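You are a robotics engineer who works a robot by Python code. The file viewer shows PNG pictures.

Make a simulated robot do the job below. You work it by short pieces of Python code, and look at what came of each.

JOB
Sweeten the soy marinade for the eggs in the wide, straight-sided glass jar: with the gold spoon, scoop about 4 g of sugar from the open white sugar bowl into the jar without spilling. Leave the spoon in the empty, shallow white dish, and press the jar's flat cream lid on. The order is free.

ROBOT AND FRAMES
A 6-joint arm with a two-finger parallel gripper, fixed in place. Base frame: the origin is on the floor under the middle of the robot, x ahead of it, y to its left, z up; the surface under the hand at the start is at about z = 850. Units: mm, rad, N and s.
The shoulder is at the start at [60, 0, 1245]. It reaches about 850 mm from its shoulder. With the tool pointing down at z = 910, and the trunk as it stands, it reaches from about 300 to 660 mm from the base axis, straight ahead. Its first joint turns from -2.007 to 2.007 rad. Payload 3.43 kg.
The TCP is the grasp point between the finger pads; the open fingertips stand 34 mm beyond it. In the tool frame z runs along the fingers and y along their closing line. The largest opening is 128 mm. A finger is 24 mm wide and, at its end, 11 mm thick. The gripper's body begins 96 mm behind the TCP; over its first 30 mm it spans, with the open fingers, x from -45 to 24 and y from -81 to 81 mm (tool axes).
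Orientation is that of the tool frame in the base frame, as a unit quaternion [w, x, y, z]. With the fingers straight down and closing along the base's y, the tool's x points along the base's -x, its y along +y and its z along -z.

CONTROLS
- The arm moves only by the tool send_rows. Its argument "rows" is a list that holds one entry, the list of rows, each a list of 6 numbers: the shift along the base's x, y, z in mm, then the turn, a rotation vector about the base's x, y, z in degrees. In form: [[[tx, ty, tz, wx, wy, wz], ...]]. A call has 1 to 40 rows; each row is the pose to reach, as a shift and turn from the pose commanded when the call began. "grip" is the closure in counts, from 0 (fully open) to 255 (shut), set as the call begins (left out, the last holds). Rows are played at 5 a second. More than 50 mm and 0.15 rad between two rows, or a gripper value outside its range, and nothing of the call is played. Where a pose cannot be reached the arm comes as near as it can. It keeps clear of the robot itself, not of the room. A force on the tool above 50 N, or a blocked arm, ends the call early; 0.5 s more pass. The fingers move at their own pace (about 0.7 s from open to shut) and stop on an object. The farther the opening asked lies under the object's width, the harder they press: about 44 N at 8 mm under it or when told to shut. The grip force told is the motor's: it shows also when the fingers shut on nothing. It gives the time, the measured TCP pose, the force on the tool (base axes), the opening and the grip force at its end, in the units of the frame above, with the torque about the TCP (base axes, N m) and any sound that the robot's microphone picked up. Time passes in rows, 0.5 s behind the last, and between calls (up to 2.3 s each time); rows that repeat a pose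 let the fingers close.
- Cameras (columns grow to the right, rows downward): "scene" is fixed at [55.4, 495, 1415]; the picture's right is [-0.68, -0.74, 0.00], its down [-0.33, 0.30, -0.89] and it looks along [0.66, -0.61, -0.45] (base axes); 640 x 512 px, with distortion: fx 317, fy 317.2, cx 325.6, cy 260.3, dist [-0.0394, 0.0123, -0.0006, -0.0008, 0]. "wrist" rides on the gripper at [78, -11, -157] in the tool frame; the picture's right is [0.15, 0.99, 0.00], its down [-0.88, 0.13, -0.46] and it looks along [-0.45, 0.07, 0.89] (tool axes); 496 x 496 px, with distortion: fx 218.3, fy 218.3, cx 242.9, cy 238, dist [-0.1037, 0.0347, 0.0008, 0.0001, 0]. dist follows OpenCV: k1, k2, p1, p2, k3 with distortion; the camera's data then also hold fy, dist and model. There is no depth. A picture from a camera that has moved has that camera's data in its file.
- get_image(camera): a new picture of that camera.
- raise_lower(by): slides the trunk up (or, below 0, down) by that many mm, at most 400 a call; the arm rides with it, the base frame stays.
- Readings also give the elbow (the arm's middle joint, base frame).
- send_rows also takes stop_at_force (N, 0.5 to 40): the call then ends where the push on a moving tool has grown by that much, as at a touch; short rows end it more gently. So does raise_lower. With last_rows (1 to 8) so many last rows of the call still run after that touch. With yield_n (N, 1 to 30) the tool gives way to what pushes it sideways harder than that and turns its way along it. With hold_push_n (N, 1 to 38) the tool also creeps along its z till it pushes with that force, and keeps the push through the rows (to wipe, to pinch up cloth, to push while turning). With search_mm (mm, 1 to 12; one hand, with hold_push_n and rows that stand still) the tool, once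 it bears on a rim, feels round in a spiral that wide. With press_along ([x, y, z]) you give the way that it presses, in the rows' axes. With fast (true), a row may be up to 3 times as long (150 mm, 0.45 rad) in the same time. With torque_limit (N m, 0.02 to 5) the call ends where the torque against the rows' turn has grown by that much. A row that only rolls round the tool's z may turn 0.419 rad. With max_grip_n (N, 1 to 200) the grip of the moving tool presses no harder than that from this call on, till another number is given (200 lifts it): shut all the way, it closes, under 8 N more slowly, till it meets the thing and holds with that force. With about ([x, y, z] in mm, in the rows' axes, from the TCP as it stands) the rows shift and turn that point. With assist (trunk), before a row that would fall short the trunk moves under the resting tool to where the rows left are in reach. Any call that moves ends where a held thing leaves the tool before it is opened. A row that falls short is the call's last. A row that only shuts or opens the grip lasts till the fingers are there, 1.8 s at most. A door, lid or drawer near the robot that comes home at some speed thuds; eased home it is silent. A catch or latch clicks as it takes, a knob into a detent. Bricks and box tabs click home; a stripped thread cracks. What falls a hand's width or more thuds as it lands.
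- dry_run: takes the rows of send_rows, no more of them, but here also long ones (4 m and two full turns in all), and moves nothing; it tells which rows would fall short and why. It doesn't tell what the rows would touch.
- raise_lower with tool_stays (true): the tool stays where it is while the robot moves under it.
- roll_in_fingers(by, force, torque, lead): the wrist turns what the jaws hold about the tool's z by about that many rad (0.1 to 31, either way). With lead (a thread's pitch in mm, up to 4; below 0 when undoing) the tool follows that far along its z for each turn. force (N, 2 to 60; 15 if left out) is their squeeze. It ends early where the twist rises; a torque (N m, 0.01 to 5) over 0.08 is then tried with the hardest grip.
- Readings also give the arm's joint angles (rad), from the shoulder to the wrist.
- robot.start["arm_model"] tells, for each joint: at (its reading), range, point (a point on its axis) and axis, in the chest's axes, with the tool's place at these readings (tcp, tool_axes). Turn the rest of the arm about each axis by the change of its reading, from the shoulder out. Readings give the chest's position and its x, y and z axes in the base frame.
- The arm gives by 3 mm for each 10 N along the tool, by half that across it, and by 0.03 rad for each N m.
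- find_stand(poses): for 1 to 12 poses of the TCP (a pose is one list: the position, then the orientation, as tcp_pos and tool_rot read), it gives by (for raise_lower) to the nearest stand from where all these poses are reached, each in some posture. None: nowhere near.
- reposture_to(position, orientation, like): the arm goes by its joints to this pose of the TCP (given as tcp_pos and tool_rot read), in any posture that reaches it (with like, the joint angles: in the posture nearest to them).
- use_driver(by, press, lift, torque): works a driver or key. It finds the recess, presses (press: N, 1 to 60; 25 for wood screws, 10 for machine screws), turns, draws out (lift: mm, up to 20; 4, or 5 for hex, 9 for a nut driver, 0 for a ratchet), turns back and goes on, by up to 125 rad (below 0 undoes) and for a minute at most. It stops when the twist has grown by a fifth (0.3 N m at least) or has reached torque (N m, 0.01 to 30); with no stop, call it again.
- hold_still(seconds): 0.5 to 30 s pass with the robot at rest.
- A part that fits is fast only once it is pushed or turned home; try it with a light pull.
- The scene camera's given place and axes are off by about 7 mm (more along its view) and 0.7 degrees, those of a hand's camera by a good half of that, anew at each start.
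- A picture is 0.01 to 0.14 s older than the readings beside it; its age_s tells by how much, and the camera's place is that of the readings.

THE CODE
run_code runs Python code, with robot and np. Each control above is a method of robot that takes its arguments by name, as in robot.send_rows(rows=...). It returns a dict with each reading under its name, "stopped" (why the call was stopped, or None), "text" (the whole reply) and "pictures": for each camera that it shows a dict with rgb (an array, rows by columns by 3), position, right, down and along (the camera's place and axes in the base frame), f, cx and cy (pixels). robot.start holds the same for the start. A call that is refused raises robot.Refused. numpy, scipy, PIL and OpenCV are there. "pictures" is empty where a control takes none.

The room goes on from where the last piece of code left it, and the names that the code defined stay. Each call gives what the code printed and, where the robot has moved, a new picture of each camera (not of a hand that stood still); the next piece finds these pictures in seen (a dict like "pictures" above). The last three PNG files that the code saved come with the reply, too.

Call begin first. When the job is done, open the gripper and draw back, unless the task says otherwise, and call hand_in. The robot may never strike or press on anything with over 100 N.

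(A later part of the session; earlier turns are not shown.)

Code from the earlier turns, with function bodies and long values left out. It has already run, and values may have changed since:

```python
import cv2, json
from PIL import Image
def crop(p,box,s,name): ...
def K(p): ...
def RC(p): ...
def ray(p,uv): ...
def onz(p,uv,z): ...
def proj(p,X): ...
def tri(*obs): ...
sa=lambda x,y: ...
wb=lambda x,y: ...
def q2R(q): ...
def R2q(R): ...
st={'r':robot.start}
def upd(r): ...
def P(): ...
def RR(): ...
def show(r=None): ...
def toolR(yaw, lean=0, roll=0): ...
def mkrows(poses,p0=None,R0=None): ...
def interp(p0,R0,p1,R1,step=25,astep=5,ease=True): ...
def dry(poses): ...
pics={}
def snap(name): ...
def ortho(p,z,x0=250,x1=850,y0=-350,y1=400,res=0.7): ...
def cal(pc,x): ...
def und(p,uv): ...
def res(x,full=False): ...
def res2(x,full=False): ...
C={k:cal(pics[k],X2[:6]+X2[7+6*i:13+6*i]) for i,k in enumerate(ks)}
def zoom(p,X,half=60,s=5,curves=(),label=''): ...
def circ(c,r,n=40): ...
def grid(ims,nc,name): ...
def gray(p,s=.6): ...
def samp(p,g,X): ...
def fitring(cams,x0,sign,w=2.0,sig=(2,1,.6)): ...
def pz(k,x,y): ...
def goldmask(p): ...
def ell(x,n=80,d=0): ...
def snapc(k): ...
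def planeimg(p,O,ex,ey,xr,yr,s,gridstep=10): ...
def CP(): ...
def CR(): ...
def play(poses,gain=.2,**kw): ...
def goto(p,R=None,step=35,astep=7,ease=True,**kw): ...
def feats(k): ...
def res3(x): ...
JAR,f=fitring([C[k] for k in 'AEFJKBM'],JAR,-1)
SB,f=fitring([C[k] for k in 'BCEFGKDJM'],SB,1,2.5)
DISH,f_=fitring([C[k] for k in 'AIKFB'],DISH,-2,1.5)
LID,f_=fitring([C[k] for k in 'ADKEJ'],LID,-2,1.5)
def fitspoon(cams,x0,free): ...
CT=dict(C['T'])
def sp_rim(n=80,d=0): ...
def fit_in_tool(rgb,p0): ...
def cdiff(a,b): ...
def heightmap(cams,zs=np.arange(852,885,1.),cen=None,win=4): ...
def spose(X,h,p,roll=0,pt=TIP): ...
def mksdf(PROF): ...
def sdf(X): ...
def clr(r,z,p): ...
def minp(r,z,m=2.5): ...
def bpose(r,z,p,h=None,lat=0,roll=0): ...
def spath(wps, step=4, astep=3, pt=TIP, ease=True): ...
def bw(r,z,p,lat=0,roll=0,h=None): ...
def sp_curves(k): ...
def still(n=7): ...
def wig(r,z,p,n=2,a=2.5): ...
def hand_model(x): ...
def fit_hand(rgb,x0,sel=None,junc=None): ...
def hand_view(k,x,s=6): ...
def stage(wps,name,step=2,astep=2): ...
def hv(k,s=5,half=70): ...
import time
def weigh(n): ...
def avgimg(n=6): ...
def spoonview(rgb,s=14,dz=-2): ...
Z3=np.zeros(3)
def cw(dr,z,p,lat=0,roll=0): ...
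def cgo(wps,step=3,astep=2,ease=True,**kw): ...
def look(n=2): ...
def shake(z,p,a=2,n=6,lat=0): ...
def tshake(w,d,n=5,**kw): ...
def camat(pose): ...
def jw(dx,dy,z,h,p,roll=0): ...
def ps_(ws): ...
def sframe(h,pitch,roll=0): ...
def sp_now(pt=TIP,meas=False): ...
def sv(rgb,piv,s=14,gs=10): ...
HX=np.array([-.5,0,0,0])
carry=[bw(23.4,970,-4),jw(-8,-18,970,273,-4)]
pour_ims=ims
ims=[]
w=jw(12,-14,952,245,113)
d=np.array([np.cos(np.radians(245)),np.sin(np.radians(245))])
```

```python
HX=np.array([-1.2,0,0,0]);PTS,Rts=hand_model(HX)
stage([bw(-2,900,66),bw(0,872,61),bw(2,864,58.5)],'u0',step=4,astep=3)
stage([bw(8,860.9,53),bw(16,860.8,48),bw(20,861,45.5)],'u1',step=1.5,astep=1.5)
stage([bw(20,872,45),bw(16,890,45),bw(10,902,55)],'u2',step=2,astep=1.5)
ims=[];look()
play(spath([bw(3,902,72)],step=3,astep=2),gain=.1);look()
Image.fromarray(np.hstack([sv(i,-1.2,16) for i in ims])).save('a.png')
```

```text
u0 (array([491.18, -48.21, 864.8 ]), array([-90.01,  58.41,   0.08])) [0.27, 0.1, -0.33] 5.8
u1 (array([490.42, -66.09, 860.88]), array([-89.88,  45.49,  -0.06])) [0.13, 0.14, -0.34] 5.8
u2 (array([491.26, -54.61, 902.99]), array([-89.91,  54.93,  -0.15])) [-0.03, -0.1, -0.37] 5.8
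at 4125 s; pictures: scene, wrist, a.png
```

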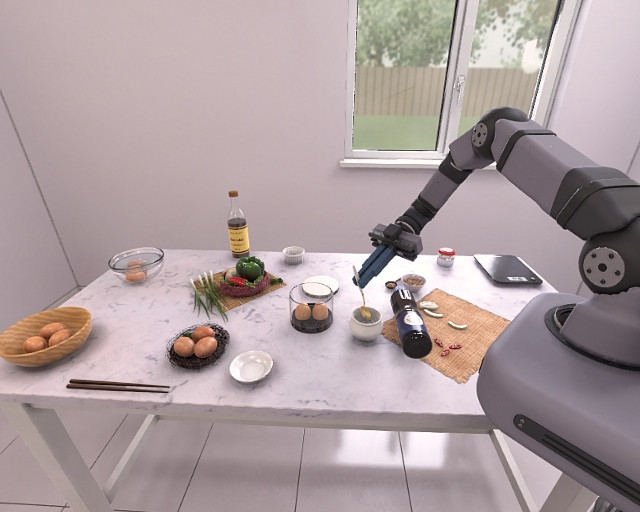

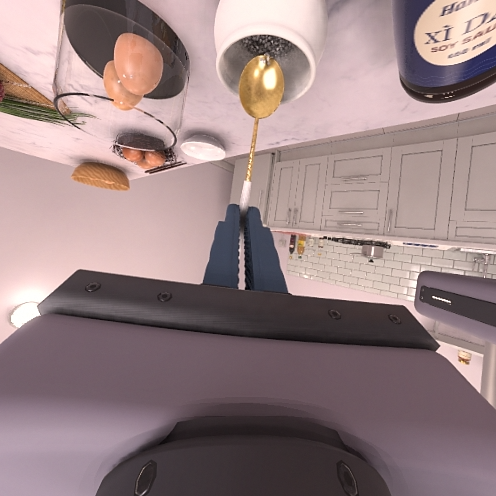

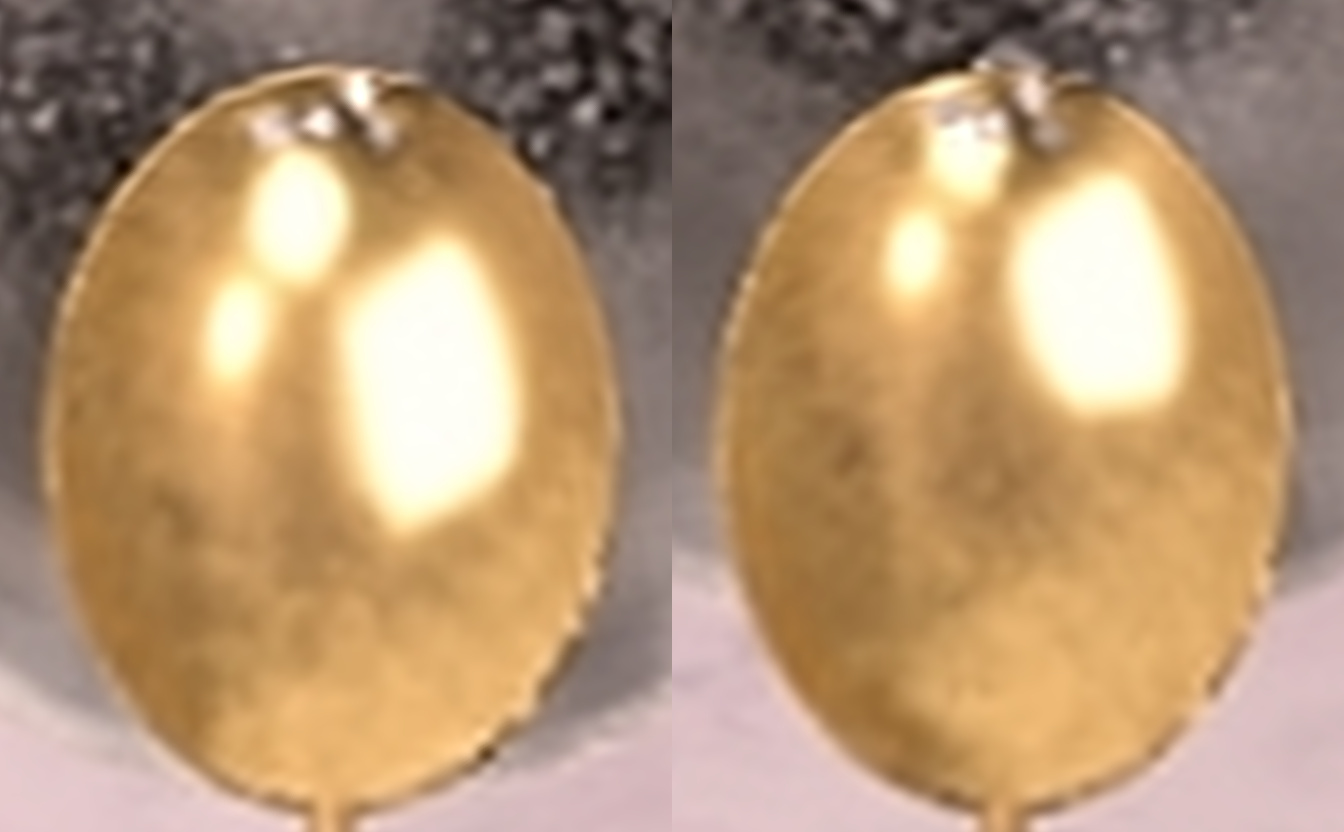

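```python
stage([bw(6,885,58),bw(10,866,52),bw(14,861.2,49.3)],'u0',step=3,astep=3)
stage([bw(21,861,45),bw(25,862,42.5),bw(28,864.5,39),bw(30,867,36.5)],'u1',step=1.5,astep=1.5)
stage([bw(28,876,36),bw(20,890,40),bw(10,902,55)],'u2',step=2,astep=1.5)
ims=[];look()
play(spath([bw(3,902,72)],step=3,astep=2),gain=.1);look()
Image.fromarray(np.hstack([sv(i,-1.2,16) for i in ims])).save('a.png')
```

```text
u0 (array([489.76, -59.67, 860.28]), array([-90.06,  49.51,  -0.03])) [-0.08, -0.09, 0.01] 5.8
u1 (array([491.97, -74.47, 867.51]), array([-90.23,  36.62,   0.25])) [-0.03, 0.02, -0.38] 5.8
u2 (array([491.49, -55.94, 899.71]), array([-90.3 ,  55.01,  -0.05])) [-0.22, 0.05, -0.35] 5.8
at 4148 s; pictures: scene, wrist, a.png
```

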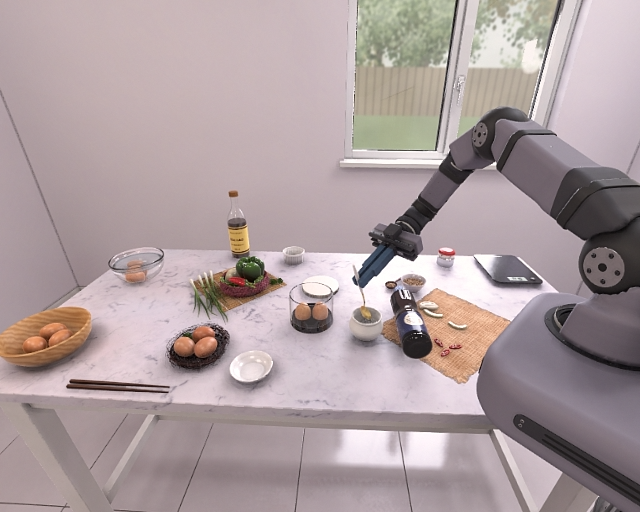

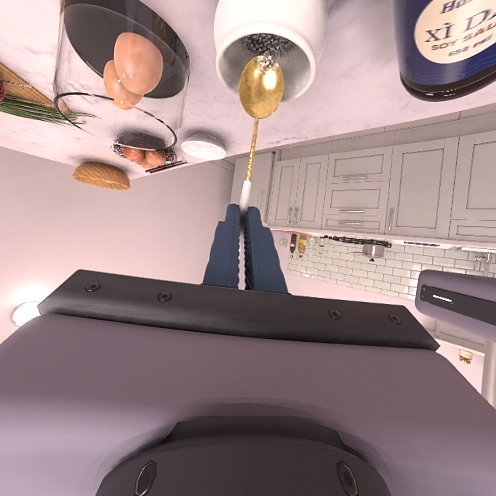

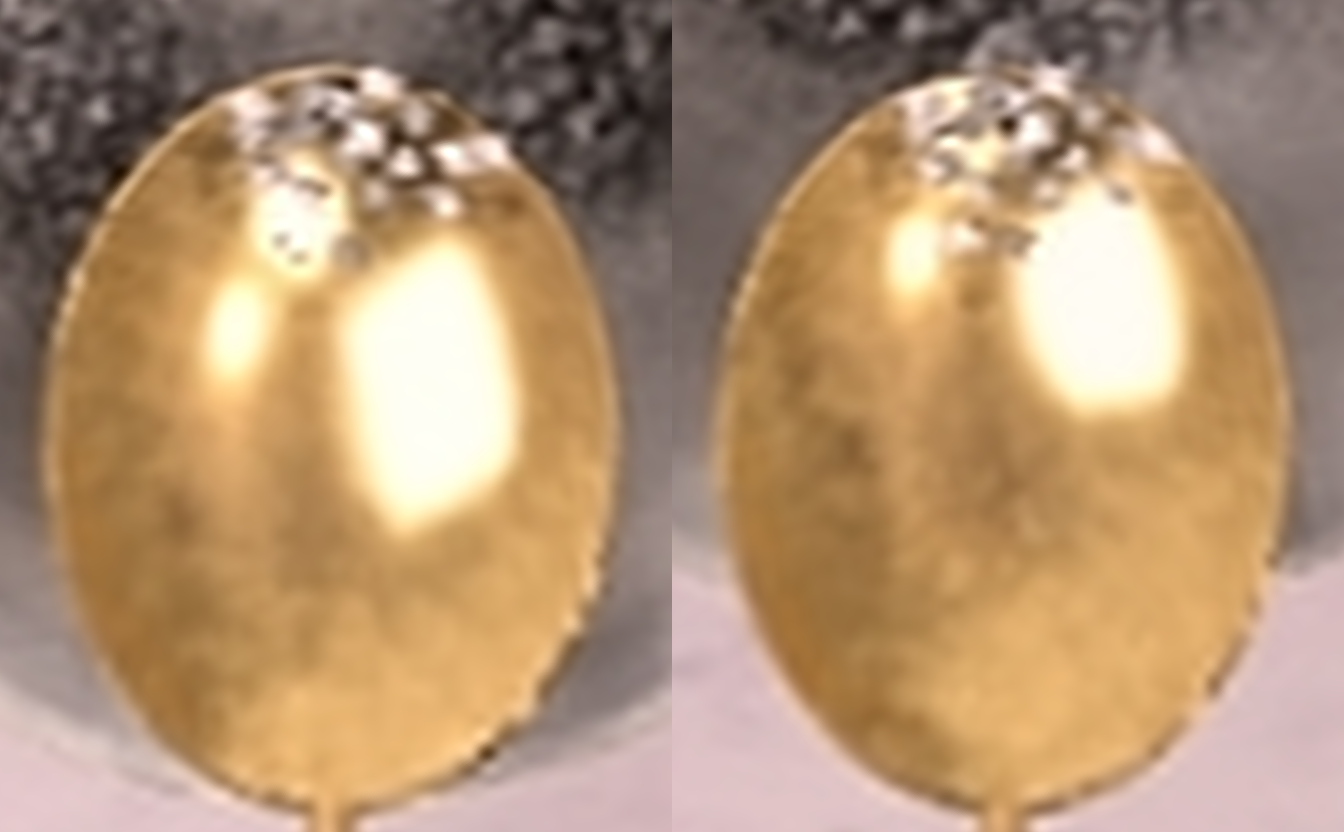

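```python
ims=[]
play(spath([bw(10,905,50),bw(18,916,22),bw(23.4,931,0)],step=3,astep=3),gain=.1)
cgo([cw(0,937,-15)]);look(3)
play(spath(carry[:1],step=3,astep=1.5),gain=0);look(3)
play(spath(carry[1:],step=4,astep=1),gain=0);look(3);show()
Image.fromarray(np.hstack([sv(i,-1.2,13) for i in ims])).save('a.png')
```

```text
{'stopped': None, 'time': 4171.4, 'tcp_pos': [616.1, 145.5, 987.6], 'force': [-0.2, -0.6, -1.1], 'torque': [0.03, 0.0, 0.0], 'finger_gap': 5.8, 'grasp_force': 22.8, 'joint angles': [-0.351, 1.225, 0.0, 0.724, -0.229, 1.258, -1.194], 'chest position': [1.1, -1.4, 1245.6]}
at 4171 s; pictures: scene, wrist, a.png
```

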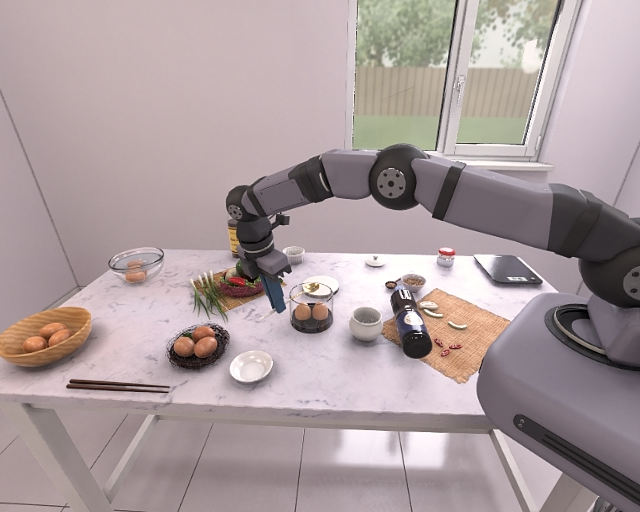

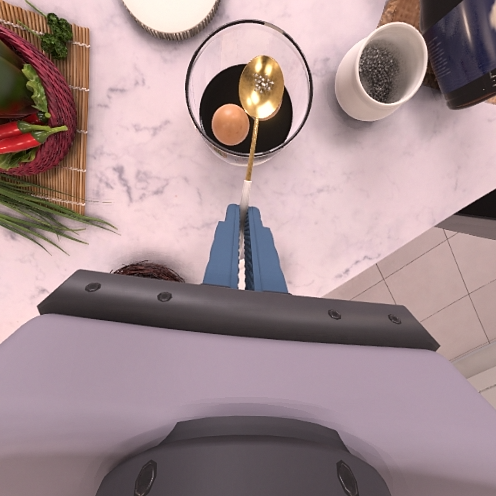

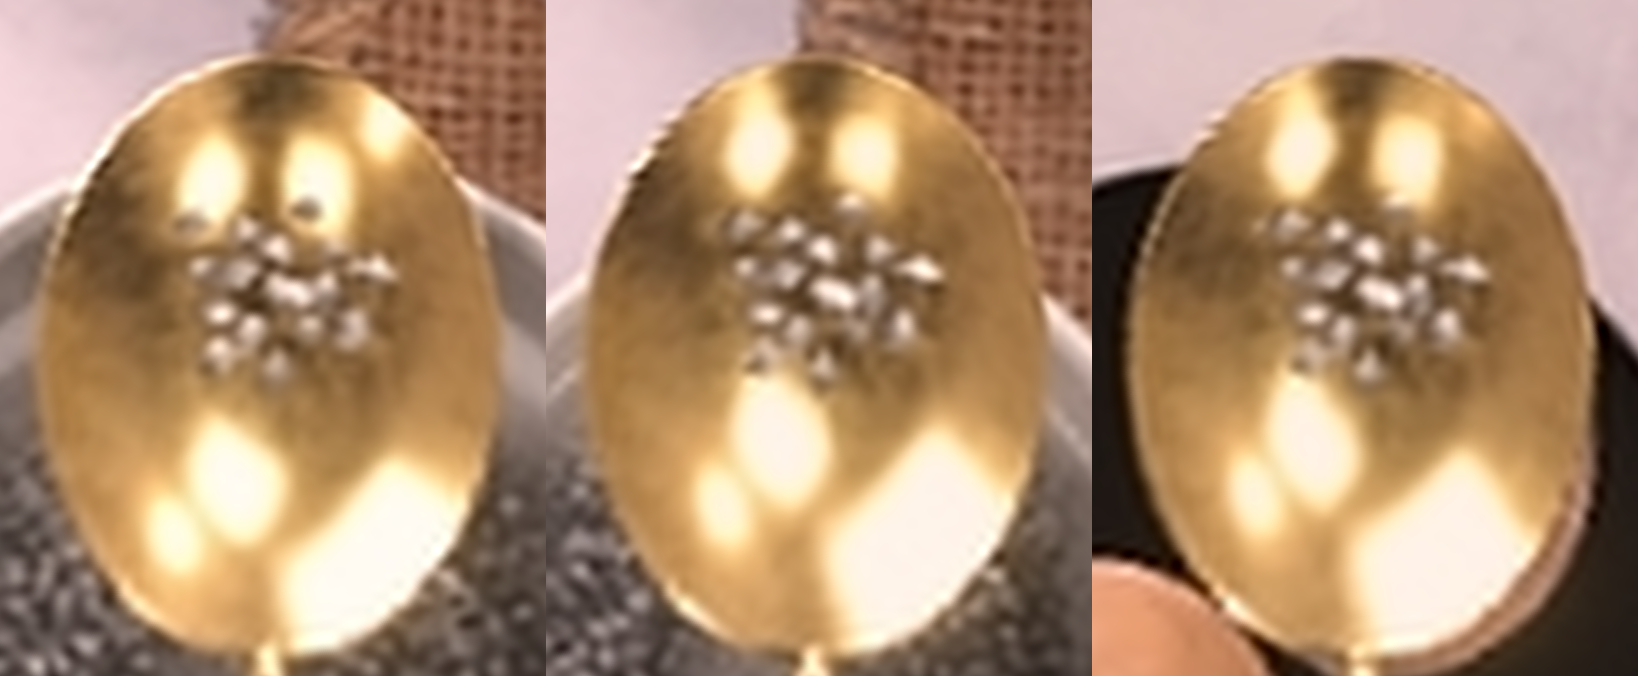

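```python
ims=[]
play(spath([jw(2,-20,950,266,30),jw(10,-20,932,258,55),jw(17,-18,926,250,80),jw(18,-17,930,247,92),jw(18,-17,938,245,102)],step=3,astep=2),gain=.1);look()
w=jw(16,-14,952,245,113)
play(spath([w],step=3,astep=2),gain=.1);look()
tshake(w,np.r_[d*7,0,0,0,0],n=4);look();show()
grid([sv(i,-1.2,12) for i in ims],3,'a.png')
```

```text
{'stopped': None, 'time': 4191.3, 'tcp_pos': [613.5, -61.5, 1067.2], 'force': [-0.3, -0.3, -0.5], 'torque': [-0.02, -0.01, 0.0], 'finger_gap': 5.8, 'grasp_force': 23.2, 'joint angles': [0.56, 1.6, 0.0, 0.784, 1.66, 1.831, -2.353], 'chest position': [1.1, -1.4, 1245.6]}
at 4191 s; pictures: scene, wrist, a.png
```

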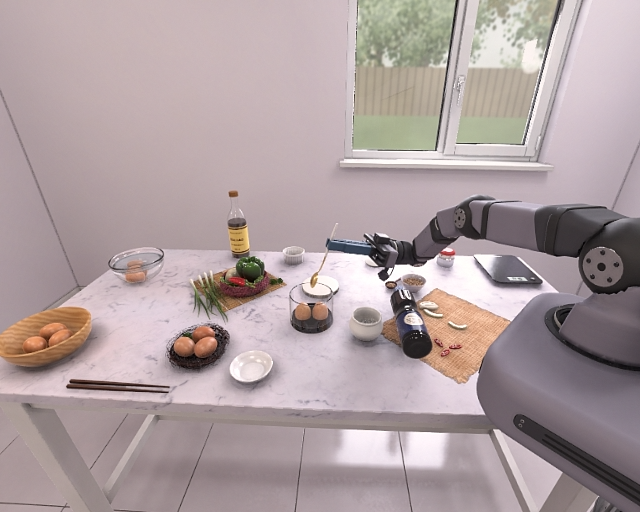

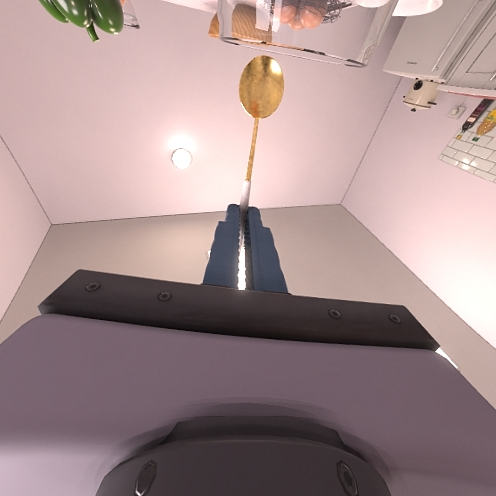

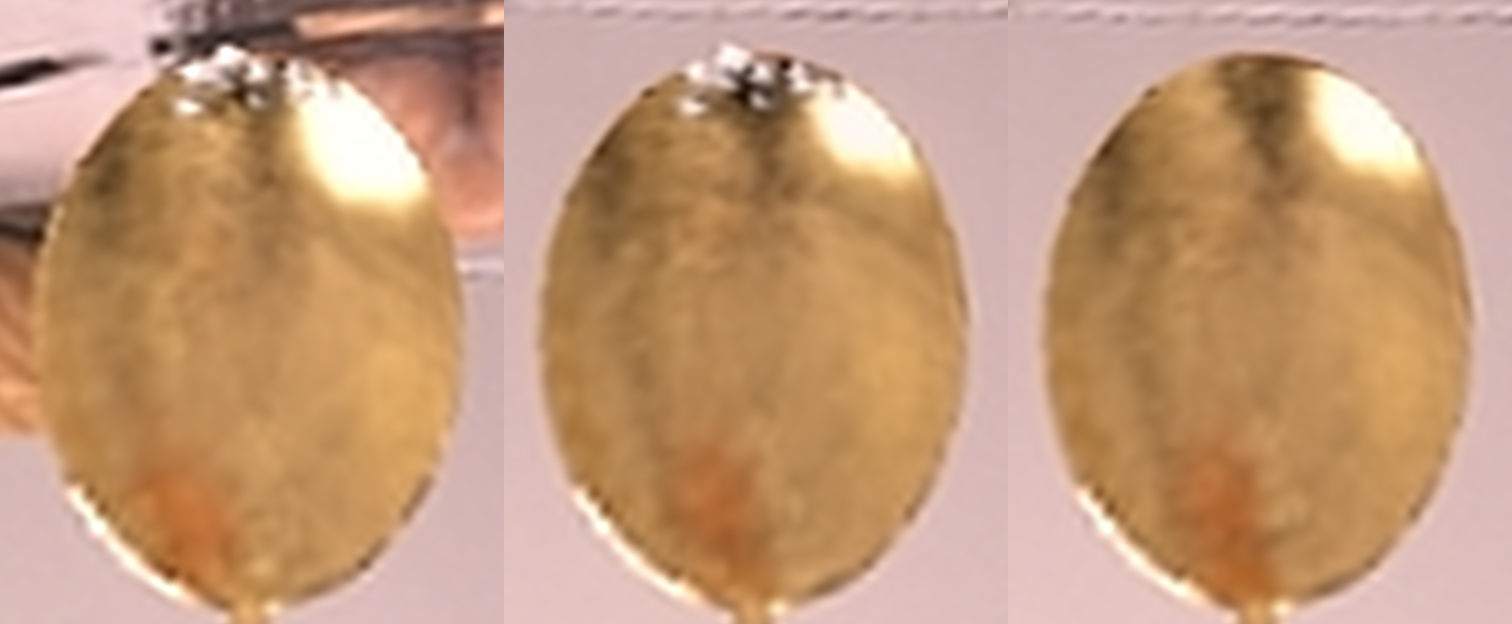

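```python
play(spath([jw(10,-14,968,247,95),jw(2,-15,980,262,50),jw(-10,-15,990,272,10)],step=6,astep=4),gain=.1)
play(spath([jw(-85,10,990,272,0)],step=8,astep=4),gain=.1);snapc('m0')
goto([500,130,1020],sframe(200,0)@Rts.T,step=20,astep=6)
goto([510,140,1020],sframe(90,0)@Rts.T,step=20,astep=6);show();snapc('m1')
t=time.time();TQ=[];FQ=[]
for i in range(400):
    r=upd(robot.hold_still(seconds=.5));TQ.append(r['torque']);FQ.append(r.get('mean force',r['force']))
    if time.time()-t>600: break
TQ=np.array(TQ);FQ=np.array(FQ);print(len(TQ),time.time()-t,np.round(TQ.mean(0)*1000,2),np.round(TQ.std(0)*1000/np.sqrt(len(TQ)),2),np.round(FQ.mean(0)*1000))
lev=-TQ.mean(0)[0]/.339*1000;print('lever',lev,'s_com',P()[1]+lev-sp_now(Z3,True)[0][1])
Image.fromarray(cv2.resize(C['m0']['rgb'][0:240,60:420],None,fx=4,fy=4,interpolation=cv2.INTER_CUBIC)).save('a.png')
```

```text
{'stopped': None, 'time': 4211.6, 'tcp_pos': [509.1, 140.4, 1020.5], 'force': [0.6, -0.4, -0.8], 'torque': [0.0, -0.01, 0.01], 'finger_gap': 5.8, 'grasp_force': 22.7, 'joint angles': [-0.223, 0.696, 0.0, 1.632, 0.206, 0.796, 1.649], 'chest position': [1.1, -1.4, 1245.6]}
400 174.72387027740479 [-20.8   -0.47  -0.82] [1.04 1.   1.  ] [  -2.   12. -340.]
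lever 61.35693215339212 s_com -52.53878140230768
at 4416 s; pictures: scene, wrist, a.png
```

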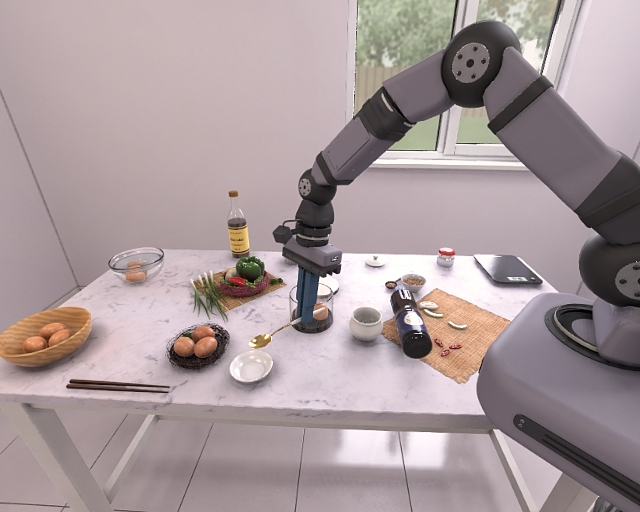

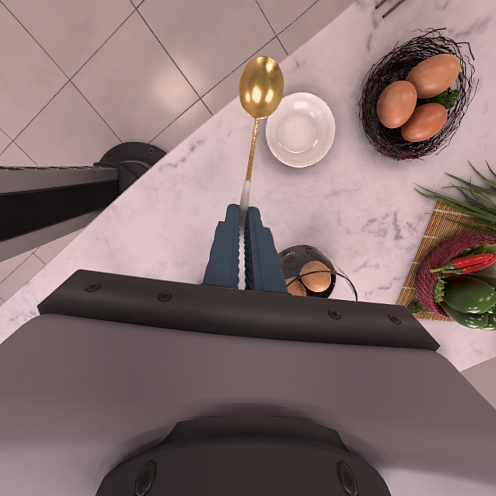

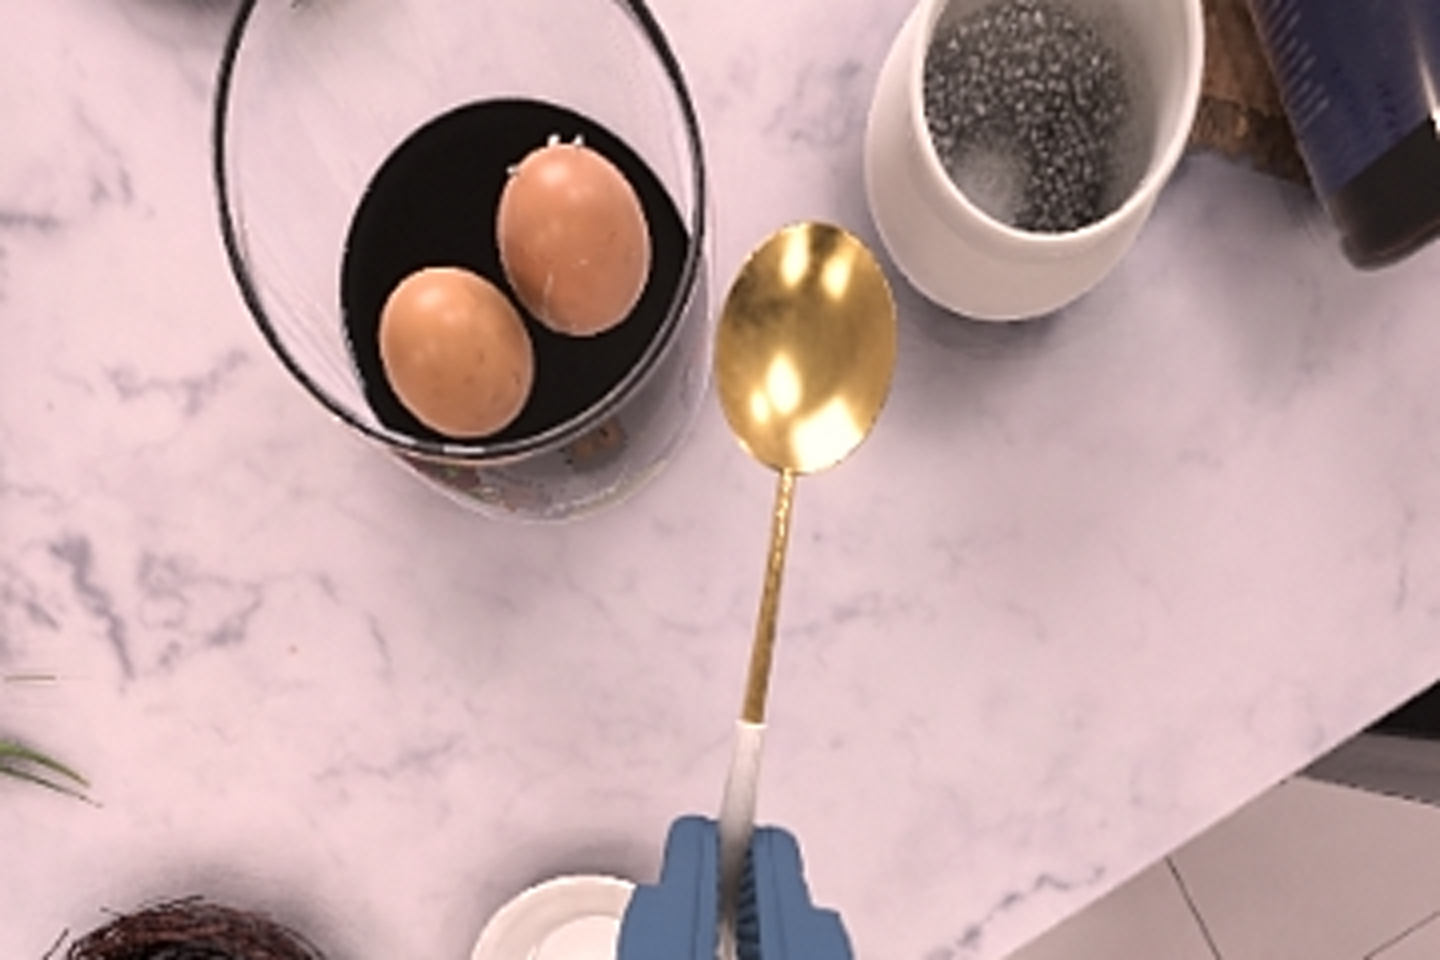

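```python
HDd=65;dd=np.array([np.cos(np.radians(HDd)),np.sin(np.radians(HDd))])
def dw(r,z,p): return np.r_[DISH[:2]+r*dd,z,HDd,p,0]
dry([spose(w[:3],*w[3:],Z3) for w in (dw(-40,960,3),dw(18,920,3),dw(18,866,3))])
cgo([dw(-45,950,3)],step=12,astep=4);snapc('n0')
D2,f_=fitring([C[k] for k in ['I','K','B','m1','A']],DISH,-2,1.5);print(D2)
FL,f_=fitring([C[k] for k in ['I','K','B','m1','A','N']],[577,248,856,25],1,1.2,(1,.6));print(FL,f_)
grid([zoom(C[k],[577,248,865],60,5,[circ(DISH,DISH[3]),circ(FL,FL[3])],k) for k in ['m1','n0','K','L']],2,'a.png')
print(fit_hand(avgimg(3),HX))
```

```text
every row is in reach
[577.3  248.59 873.91  47.73]
[576.11 246.95 859.08  25.15] -36.03799651722239
(array([-2.61,  0.76,  0.02, -0.15]), np.float64(-36.39299381981714))
at 4419 s; pictures: scene, wrist, a.png
```

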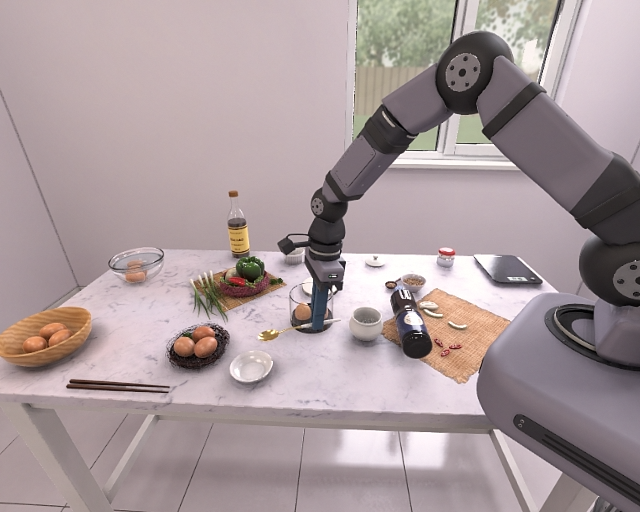

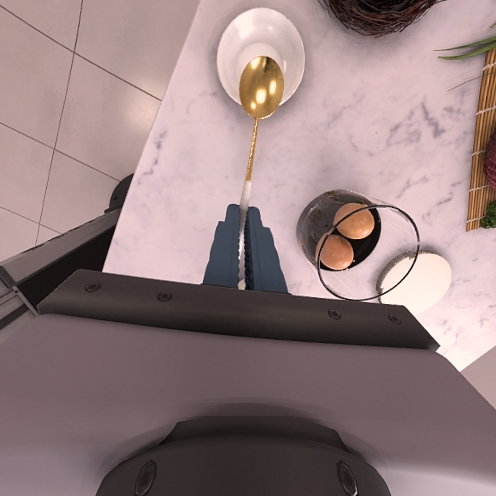

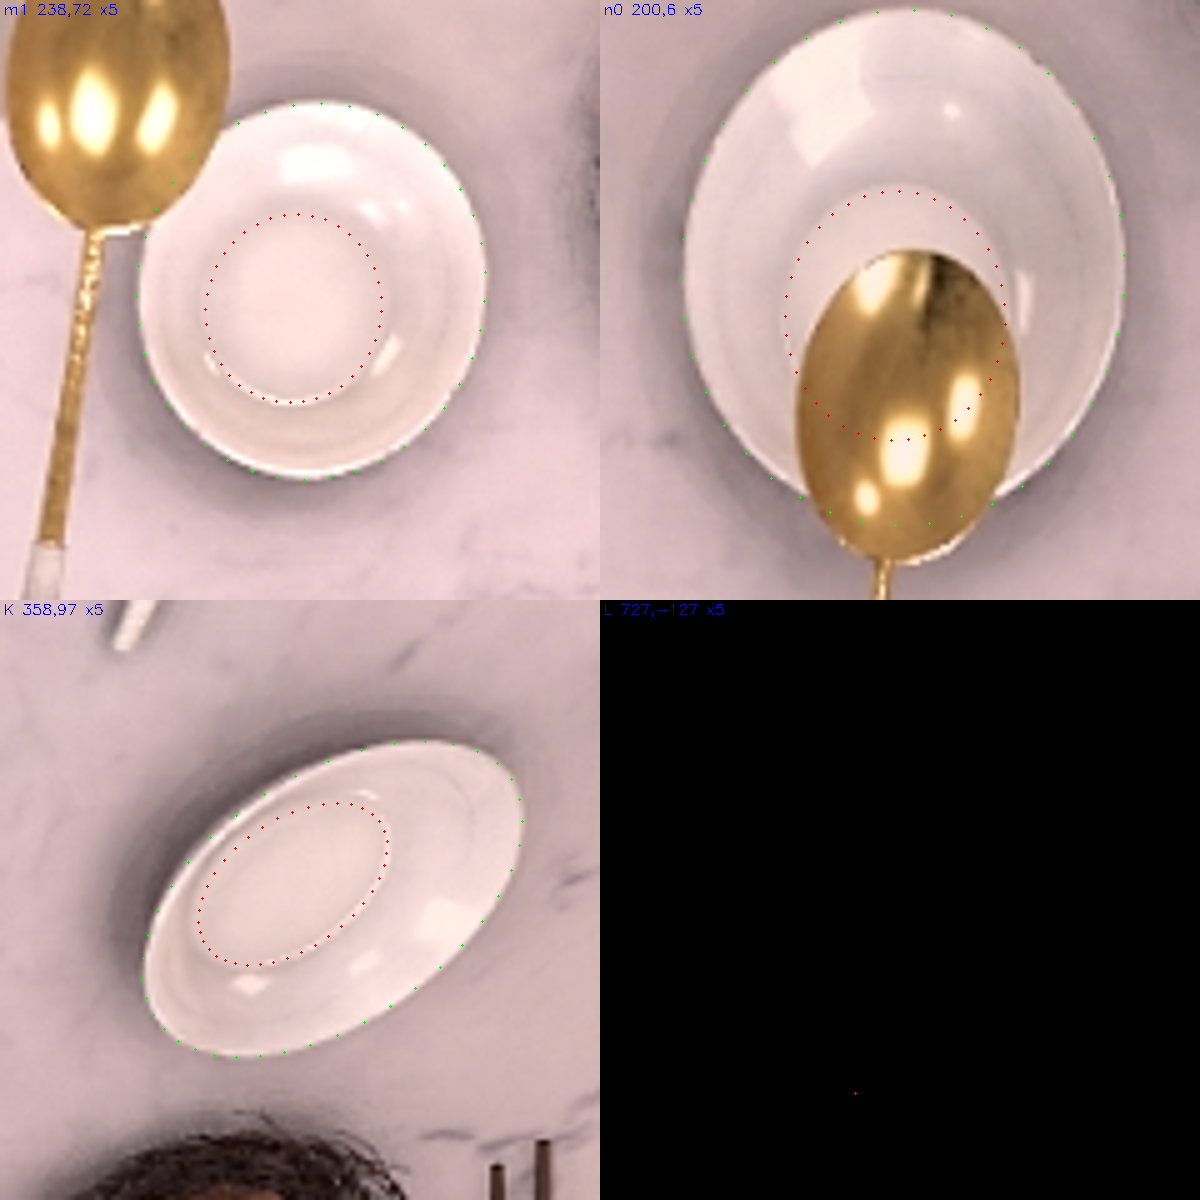

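```python
HX=np.array([-1.8,0,0,0]);PTS,Rts=hand_model(HX)
cgo([dw(18,900,3.5)],step=10);cgo([dw(18,877,3.5)],step=4);print(still(15))
for z in (874,872.5,871.3,870.3,869.3,868.3,867.3):
    cgo([dw(18,z,3.5)],step=1,ease=False);f=still(22);print(z,sp_now(Z3,True),f)
    if f[2]>-.05: break
snapc('n1')
grid([zoom(C['n1'],[577,248,865],70,6,[circ(DISH,DISH[3])]),zoom(pics['n1']['s'],[565,225,880],42,10)],2,'a.png')
```

```text
[-0.11, 0.03, -0.56]
874 (array([584.58, 264.58, 873.62]), array([64.91,  3.42, -0.2 ])) [-0.01, 0.05, -0.33]
872.5 (array([586.08, 264.88, 873.12]), array([64.91,  3.42, -0.2 ])) [0.14, 0.03, -0.25]
871.3 (array([583.58, 263.98, 871.32]), array([64.91,  3.42, -0.2 ])) [-0.08, 0.05, -0.33]
870.3 (array([583.63, 264.15, 871.24]), array([64.92,  3.36, -0.1 ])) [0.04, -0.18, 1.21]
at 4449 s; pictures: scene, wrist, a.png
```

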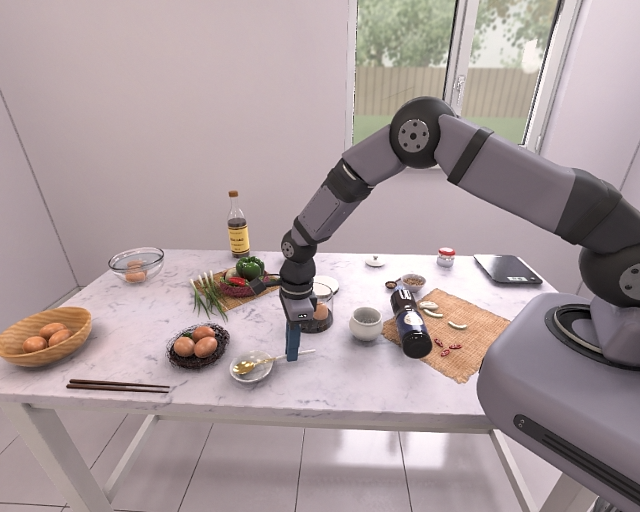

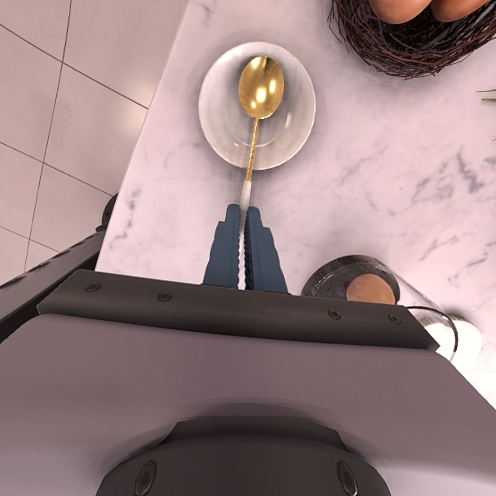

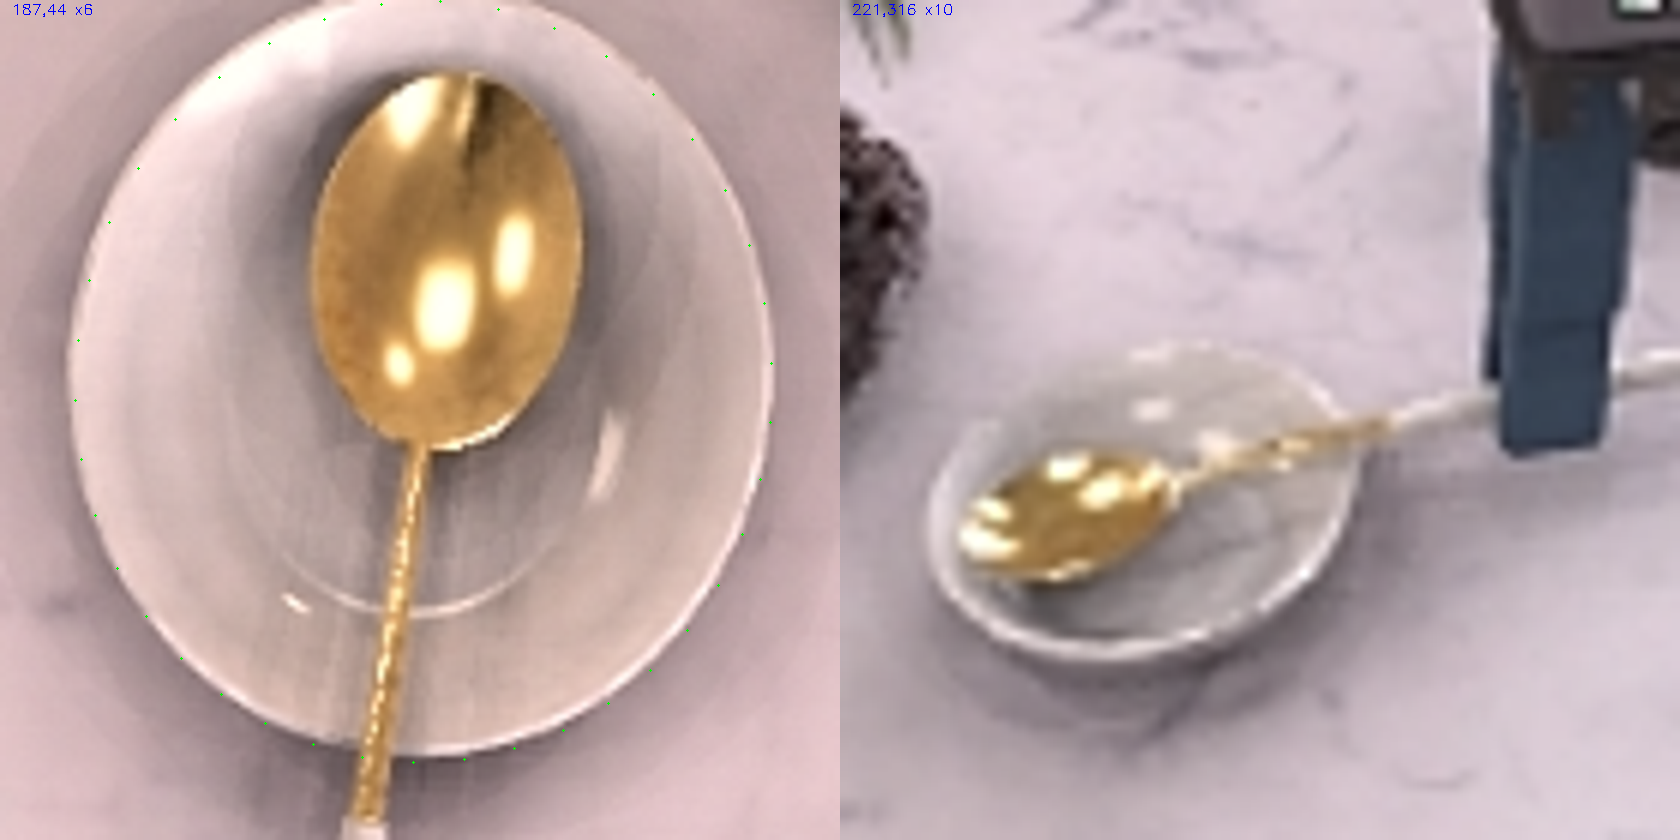

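```python
cgo([dw(18,870.8,3.5)],step=1,ease=False);print(still(12))
play([(CP(),CR())]*6,gain=0,grip=226);show();snapc('n2')
play([(CP(),CR())]*5,gain=0,grip=180,max_grip_n=200);show()
goto(CP()+[0,0,70],step=10);upd(robot.hold_still(seconds=3));snapc('n3')
grid([zoom(C['n2'],[570,235,865],70,5,[circ(DISH,DISH[3])]),zoom(C['n3'],[560,215,865],70,5,[circ(DISH,DISH[3])]),zoom(pics['n2']['s'],[560,215,880],50,7),zoom(pics['n3']['s'],[560,215,880],50,7)],2,'a.png')
```

```text
[-0.03, 0.17, 0.08]
{'stopped': None, 'time': 4453.1, 'tcp_pos': [535.9, 162.8, 905.7], 'force': [0.3, -0.2, 0.0], 'torque': [0.03, 0.0, 0.0], 'finger_gap': 14.8, 'grasp_force': 0.1, 'joint angles': [-0.29, 1.018, 0.0, 1.456, 0.138, 0.606, 2.189], 'chest position': [1.1, -1.4, 1245.6]}
{'stopped': None, 'time': 4455.0, 'tcp_pos': [535.9, 162.8, 905.7], 'force': [-0.8, 1.0, 0.3], 'torque': [-0.01, 0.03, 0.01], 'finger_gap': 37.8, 'grasp_force': 0.2, 'joint angles': [-0.29, 1.018, 0.0, 1.456, 0.138, 0.606, 2.189], 'chest position': [1.1, -1.4, 1245.6]}
at 4461 s; pictures: scene, wrist, a.png
```

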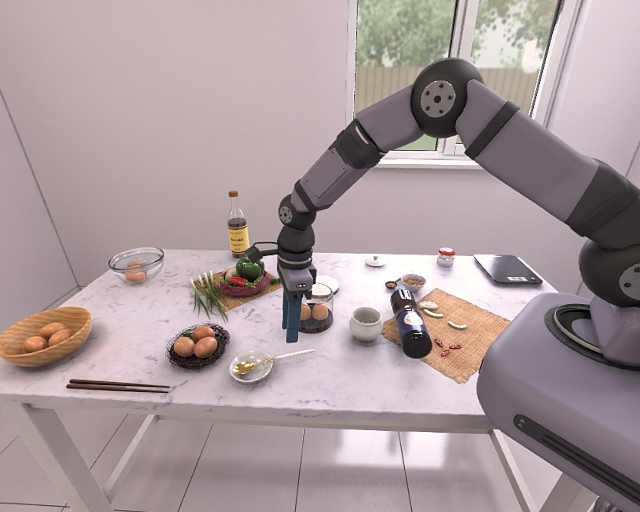

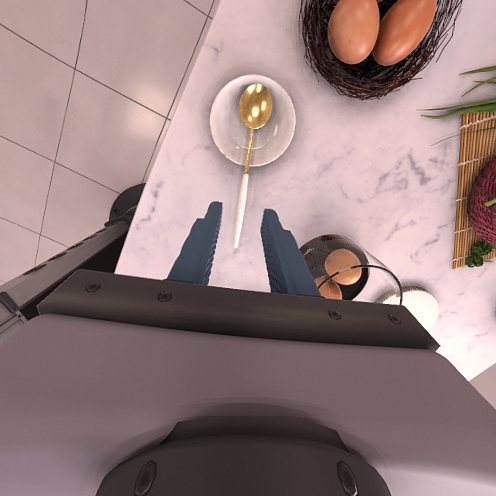

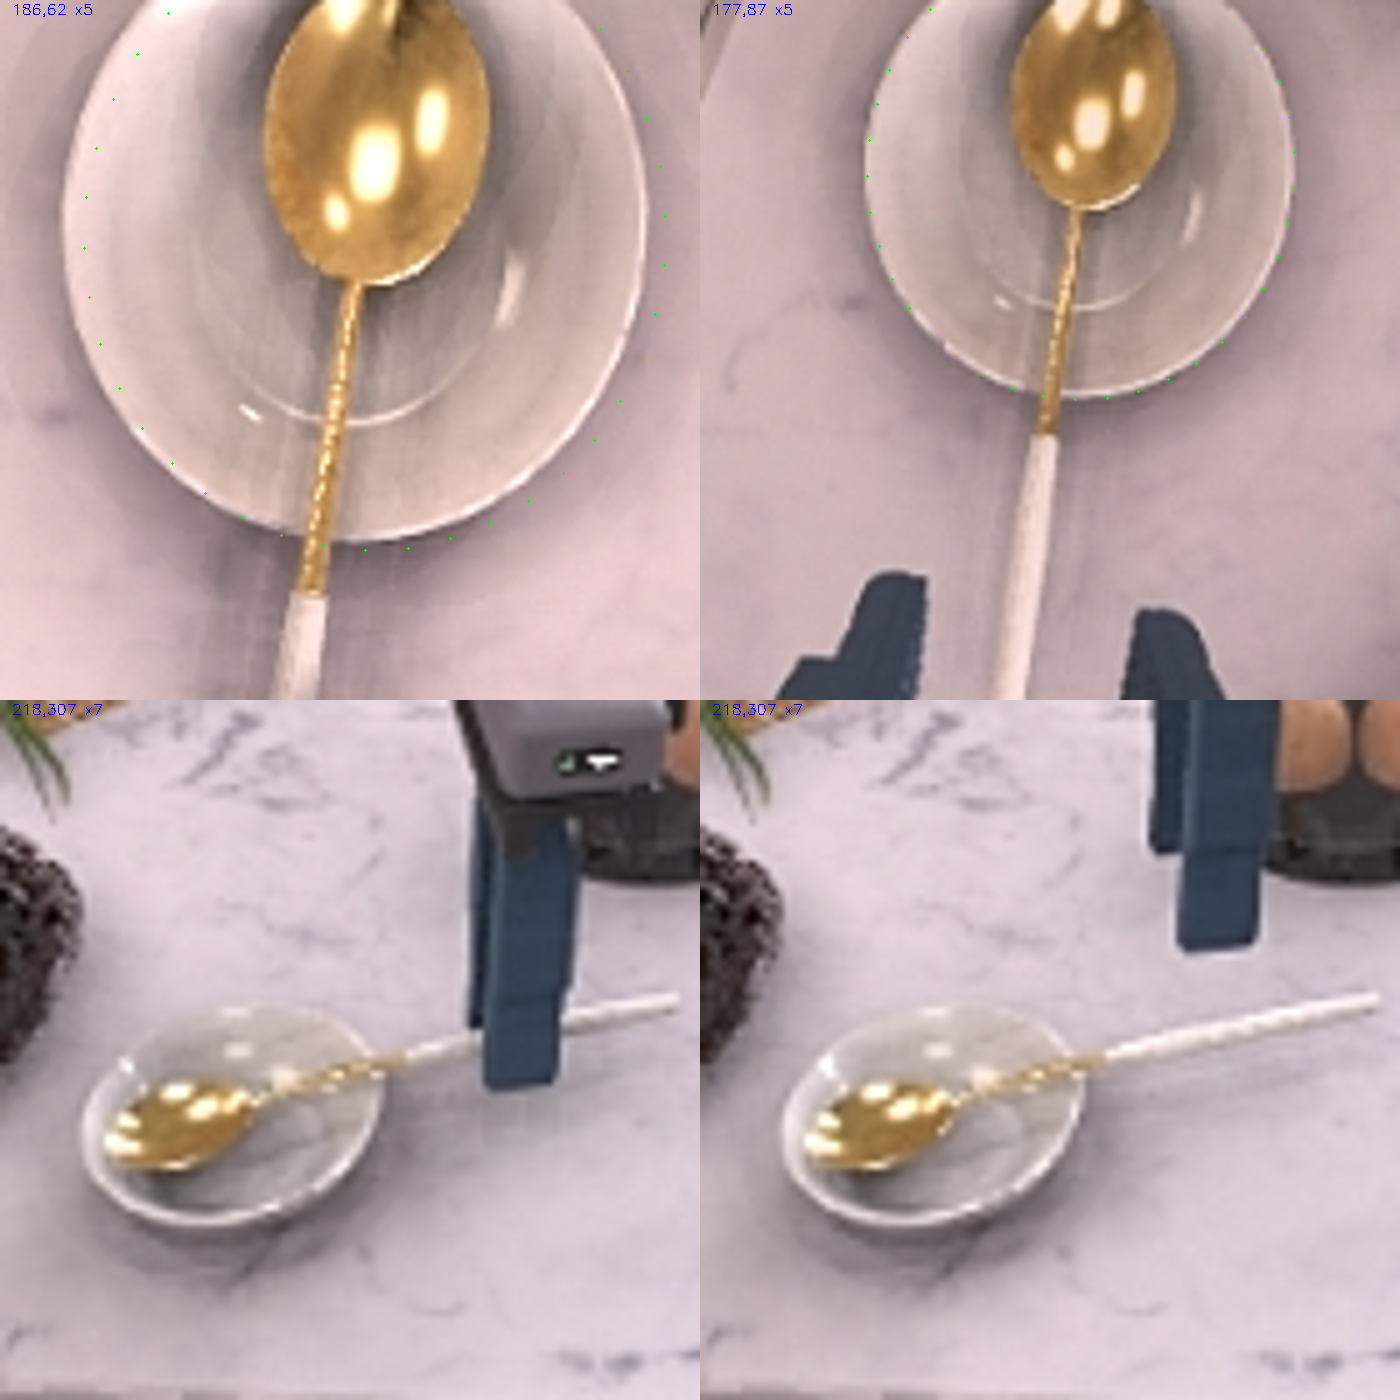

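```python
def box(x,y,z,n=9):
    return np.array(np.meshgrid(np.linspace(*x,n),np.linspace(*y,n*3),np.linspace(*z,n))).reshape(3,-1).T
GR=np.vstack([box((-13,13),(64,78),(-30,34)),box((-14,14),(64,84),(-96,-30)),box((-13,13),(-78,-64),(-30,34)),box((-14,14),(-84,-64),(-96,-30)),box((-45,24),(-81,81),(-126,-96)),box((-45,32),(-85,85),(-165,-126)),box((55,100),(-35,13),(-190,-150))])
def jarclr(p,R):
    X=p+GR@R.T;dr=np.maximum(np.hypot(X[:,0]-JAR[0],X[:,1]-JAR[1])-58.5,0);dz=np.maximum(X[:,2]-945,0);return np.hypot(dr,dz).min()
def lidpose(az,lean,cz=851,c=None):
    R=toolR(180+az,-lean);c=LID[:2] if c is None else c
    a=np.array([np.cos(np.radians(az)),np.sin(np.radians(az))])
    return np.r_[c+a*1.0,cz]-R@np.array([12,0,34.]),R
for az in (-30,-20,-10,0,10,20,30):
    s=''
    for lean in (24,27,30,33):
        p,R=lidpose(az,lean);w=p-251*R[:,2];s+=f' | L{lean} clr {jarclr(p,R):.0f} reach {np.linalg.norm(w-[61,-1,1245.5]):.0f}'
    print(az,s)
goto([540,130,1040],step=20);goto([540,40,1060],toolR(180),step=20,grip=0);show()
```

```text
-30  | L24 clr 38 reach 614 | L27 clr 30 reach 603 | L30 clr 21 reach 593 | L33 clr 12 reach 583
-20  | L24 clr 41 reach 608 | L27 clr 34 reach 596 | L30 clr 28 reach 585 | L33 clr 21 reach 575
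-10  | L24 clr 32 reach 606 | L27 clr 26 reach 594 | L30 clr 19 reach 583 | L33 clr 13 reach 572
0  | L24 clr 28 reach 608 | L27 clr 23 reach 596 | L30 clr 18 reach 585 | L33 clr 12 reach 574
10  | L24 clr 27 reach 613 | L27 clr 24 reach 602 | L30 clr 21 reach 591 | L33 clr 19 reach 581
20  | L24 clr 29 reach 621 | L27 clr 28 reach 611 | L30 clr 27 reach 602 | L33 clr 27 reach 594
30  | L24 clr 35 reach 632 | L27 clr 35 reach 624 | L30 clr 35 reach 617 | L33 clr 35 reach 610
{'stopped': None, 'time': 4467.9, 'tcp_pos': [540.1, 40.8, 1060.1], 'force': [0.2, 0.1, 0.7], 'torque': [-0.01, -0.01, 0.02], 'finger_gap': 127.9, 'grasp_force': 0.1, 'joint angles': [-0.087, 0.677, 0.0, 1.497, -0.005, 0.969, 0.089], 'chest position': [1.1, -1.3, 1245.6]}
at 4468 s; pictures: scene, wrist
```

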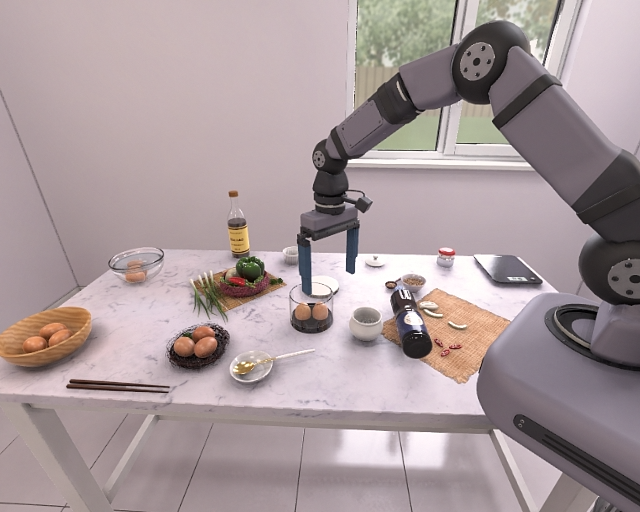

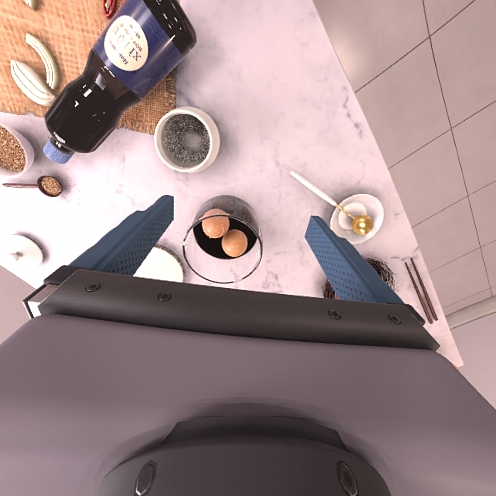

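```python
AZ,LL=-18,30
pL,RL=lidpose(AZ,LL);print(pL)
dry([(pL+[-30,0,150],RL),(pL+[0,0,60],RL),(pL+[0,0,25],RL),(pL,RL)])
goto(pL+[-30,0,150],RL,step=25,astep=6);snapc('l0')
goto(pL+[0,0,60],RL,step=20);snapc('l1')
goto(pL+[0,0,24],RL,step=10);snapc('l2');show()
def camcmd(k,pose):
    c=dict(CT);c['rgb']=pics[k]['w']['rgb'];p,R=pose
    c['position']=p+R@CT['position']
    for n in ('right','down','along'): c[n]=R@CT[n]
    return c
L2_,f_=fitring([C[k] for k in ['l0','l1','l2','D','E']],LID,-2,1.);print(L2_)
Image.fromarray(zoom(C['l2'],[748,-113,864],130,5,[circ(LID,LID[3]),circ([LID[0],LID[1],850],LID[3])])).save('a.png')
```

```text
[ 742.68 -111.42  886.44]
every row is in reach
{'stopped': None, 'time': 4476.1, 'tcp_pos': [742.3, -111.8, 911.1], 'force': [0.0, 0.6, 0.2], 'torque': [0.01, 0.0, -0.01], 'finger_gap': 127.9, 'grasp_force': 0.1, 'joint angles': [0.127, 1.37, 0.0, 0.798, -0.213, 0.464, 0.351], 'chest position': [1.1, -1.4, 1245.6]}
[ 748.23 -113.43  865.1    60.81]
at 4476 s; pictures: scene, wrist, a.png
```

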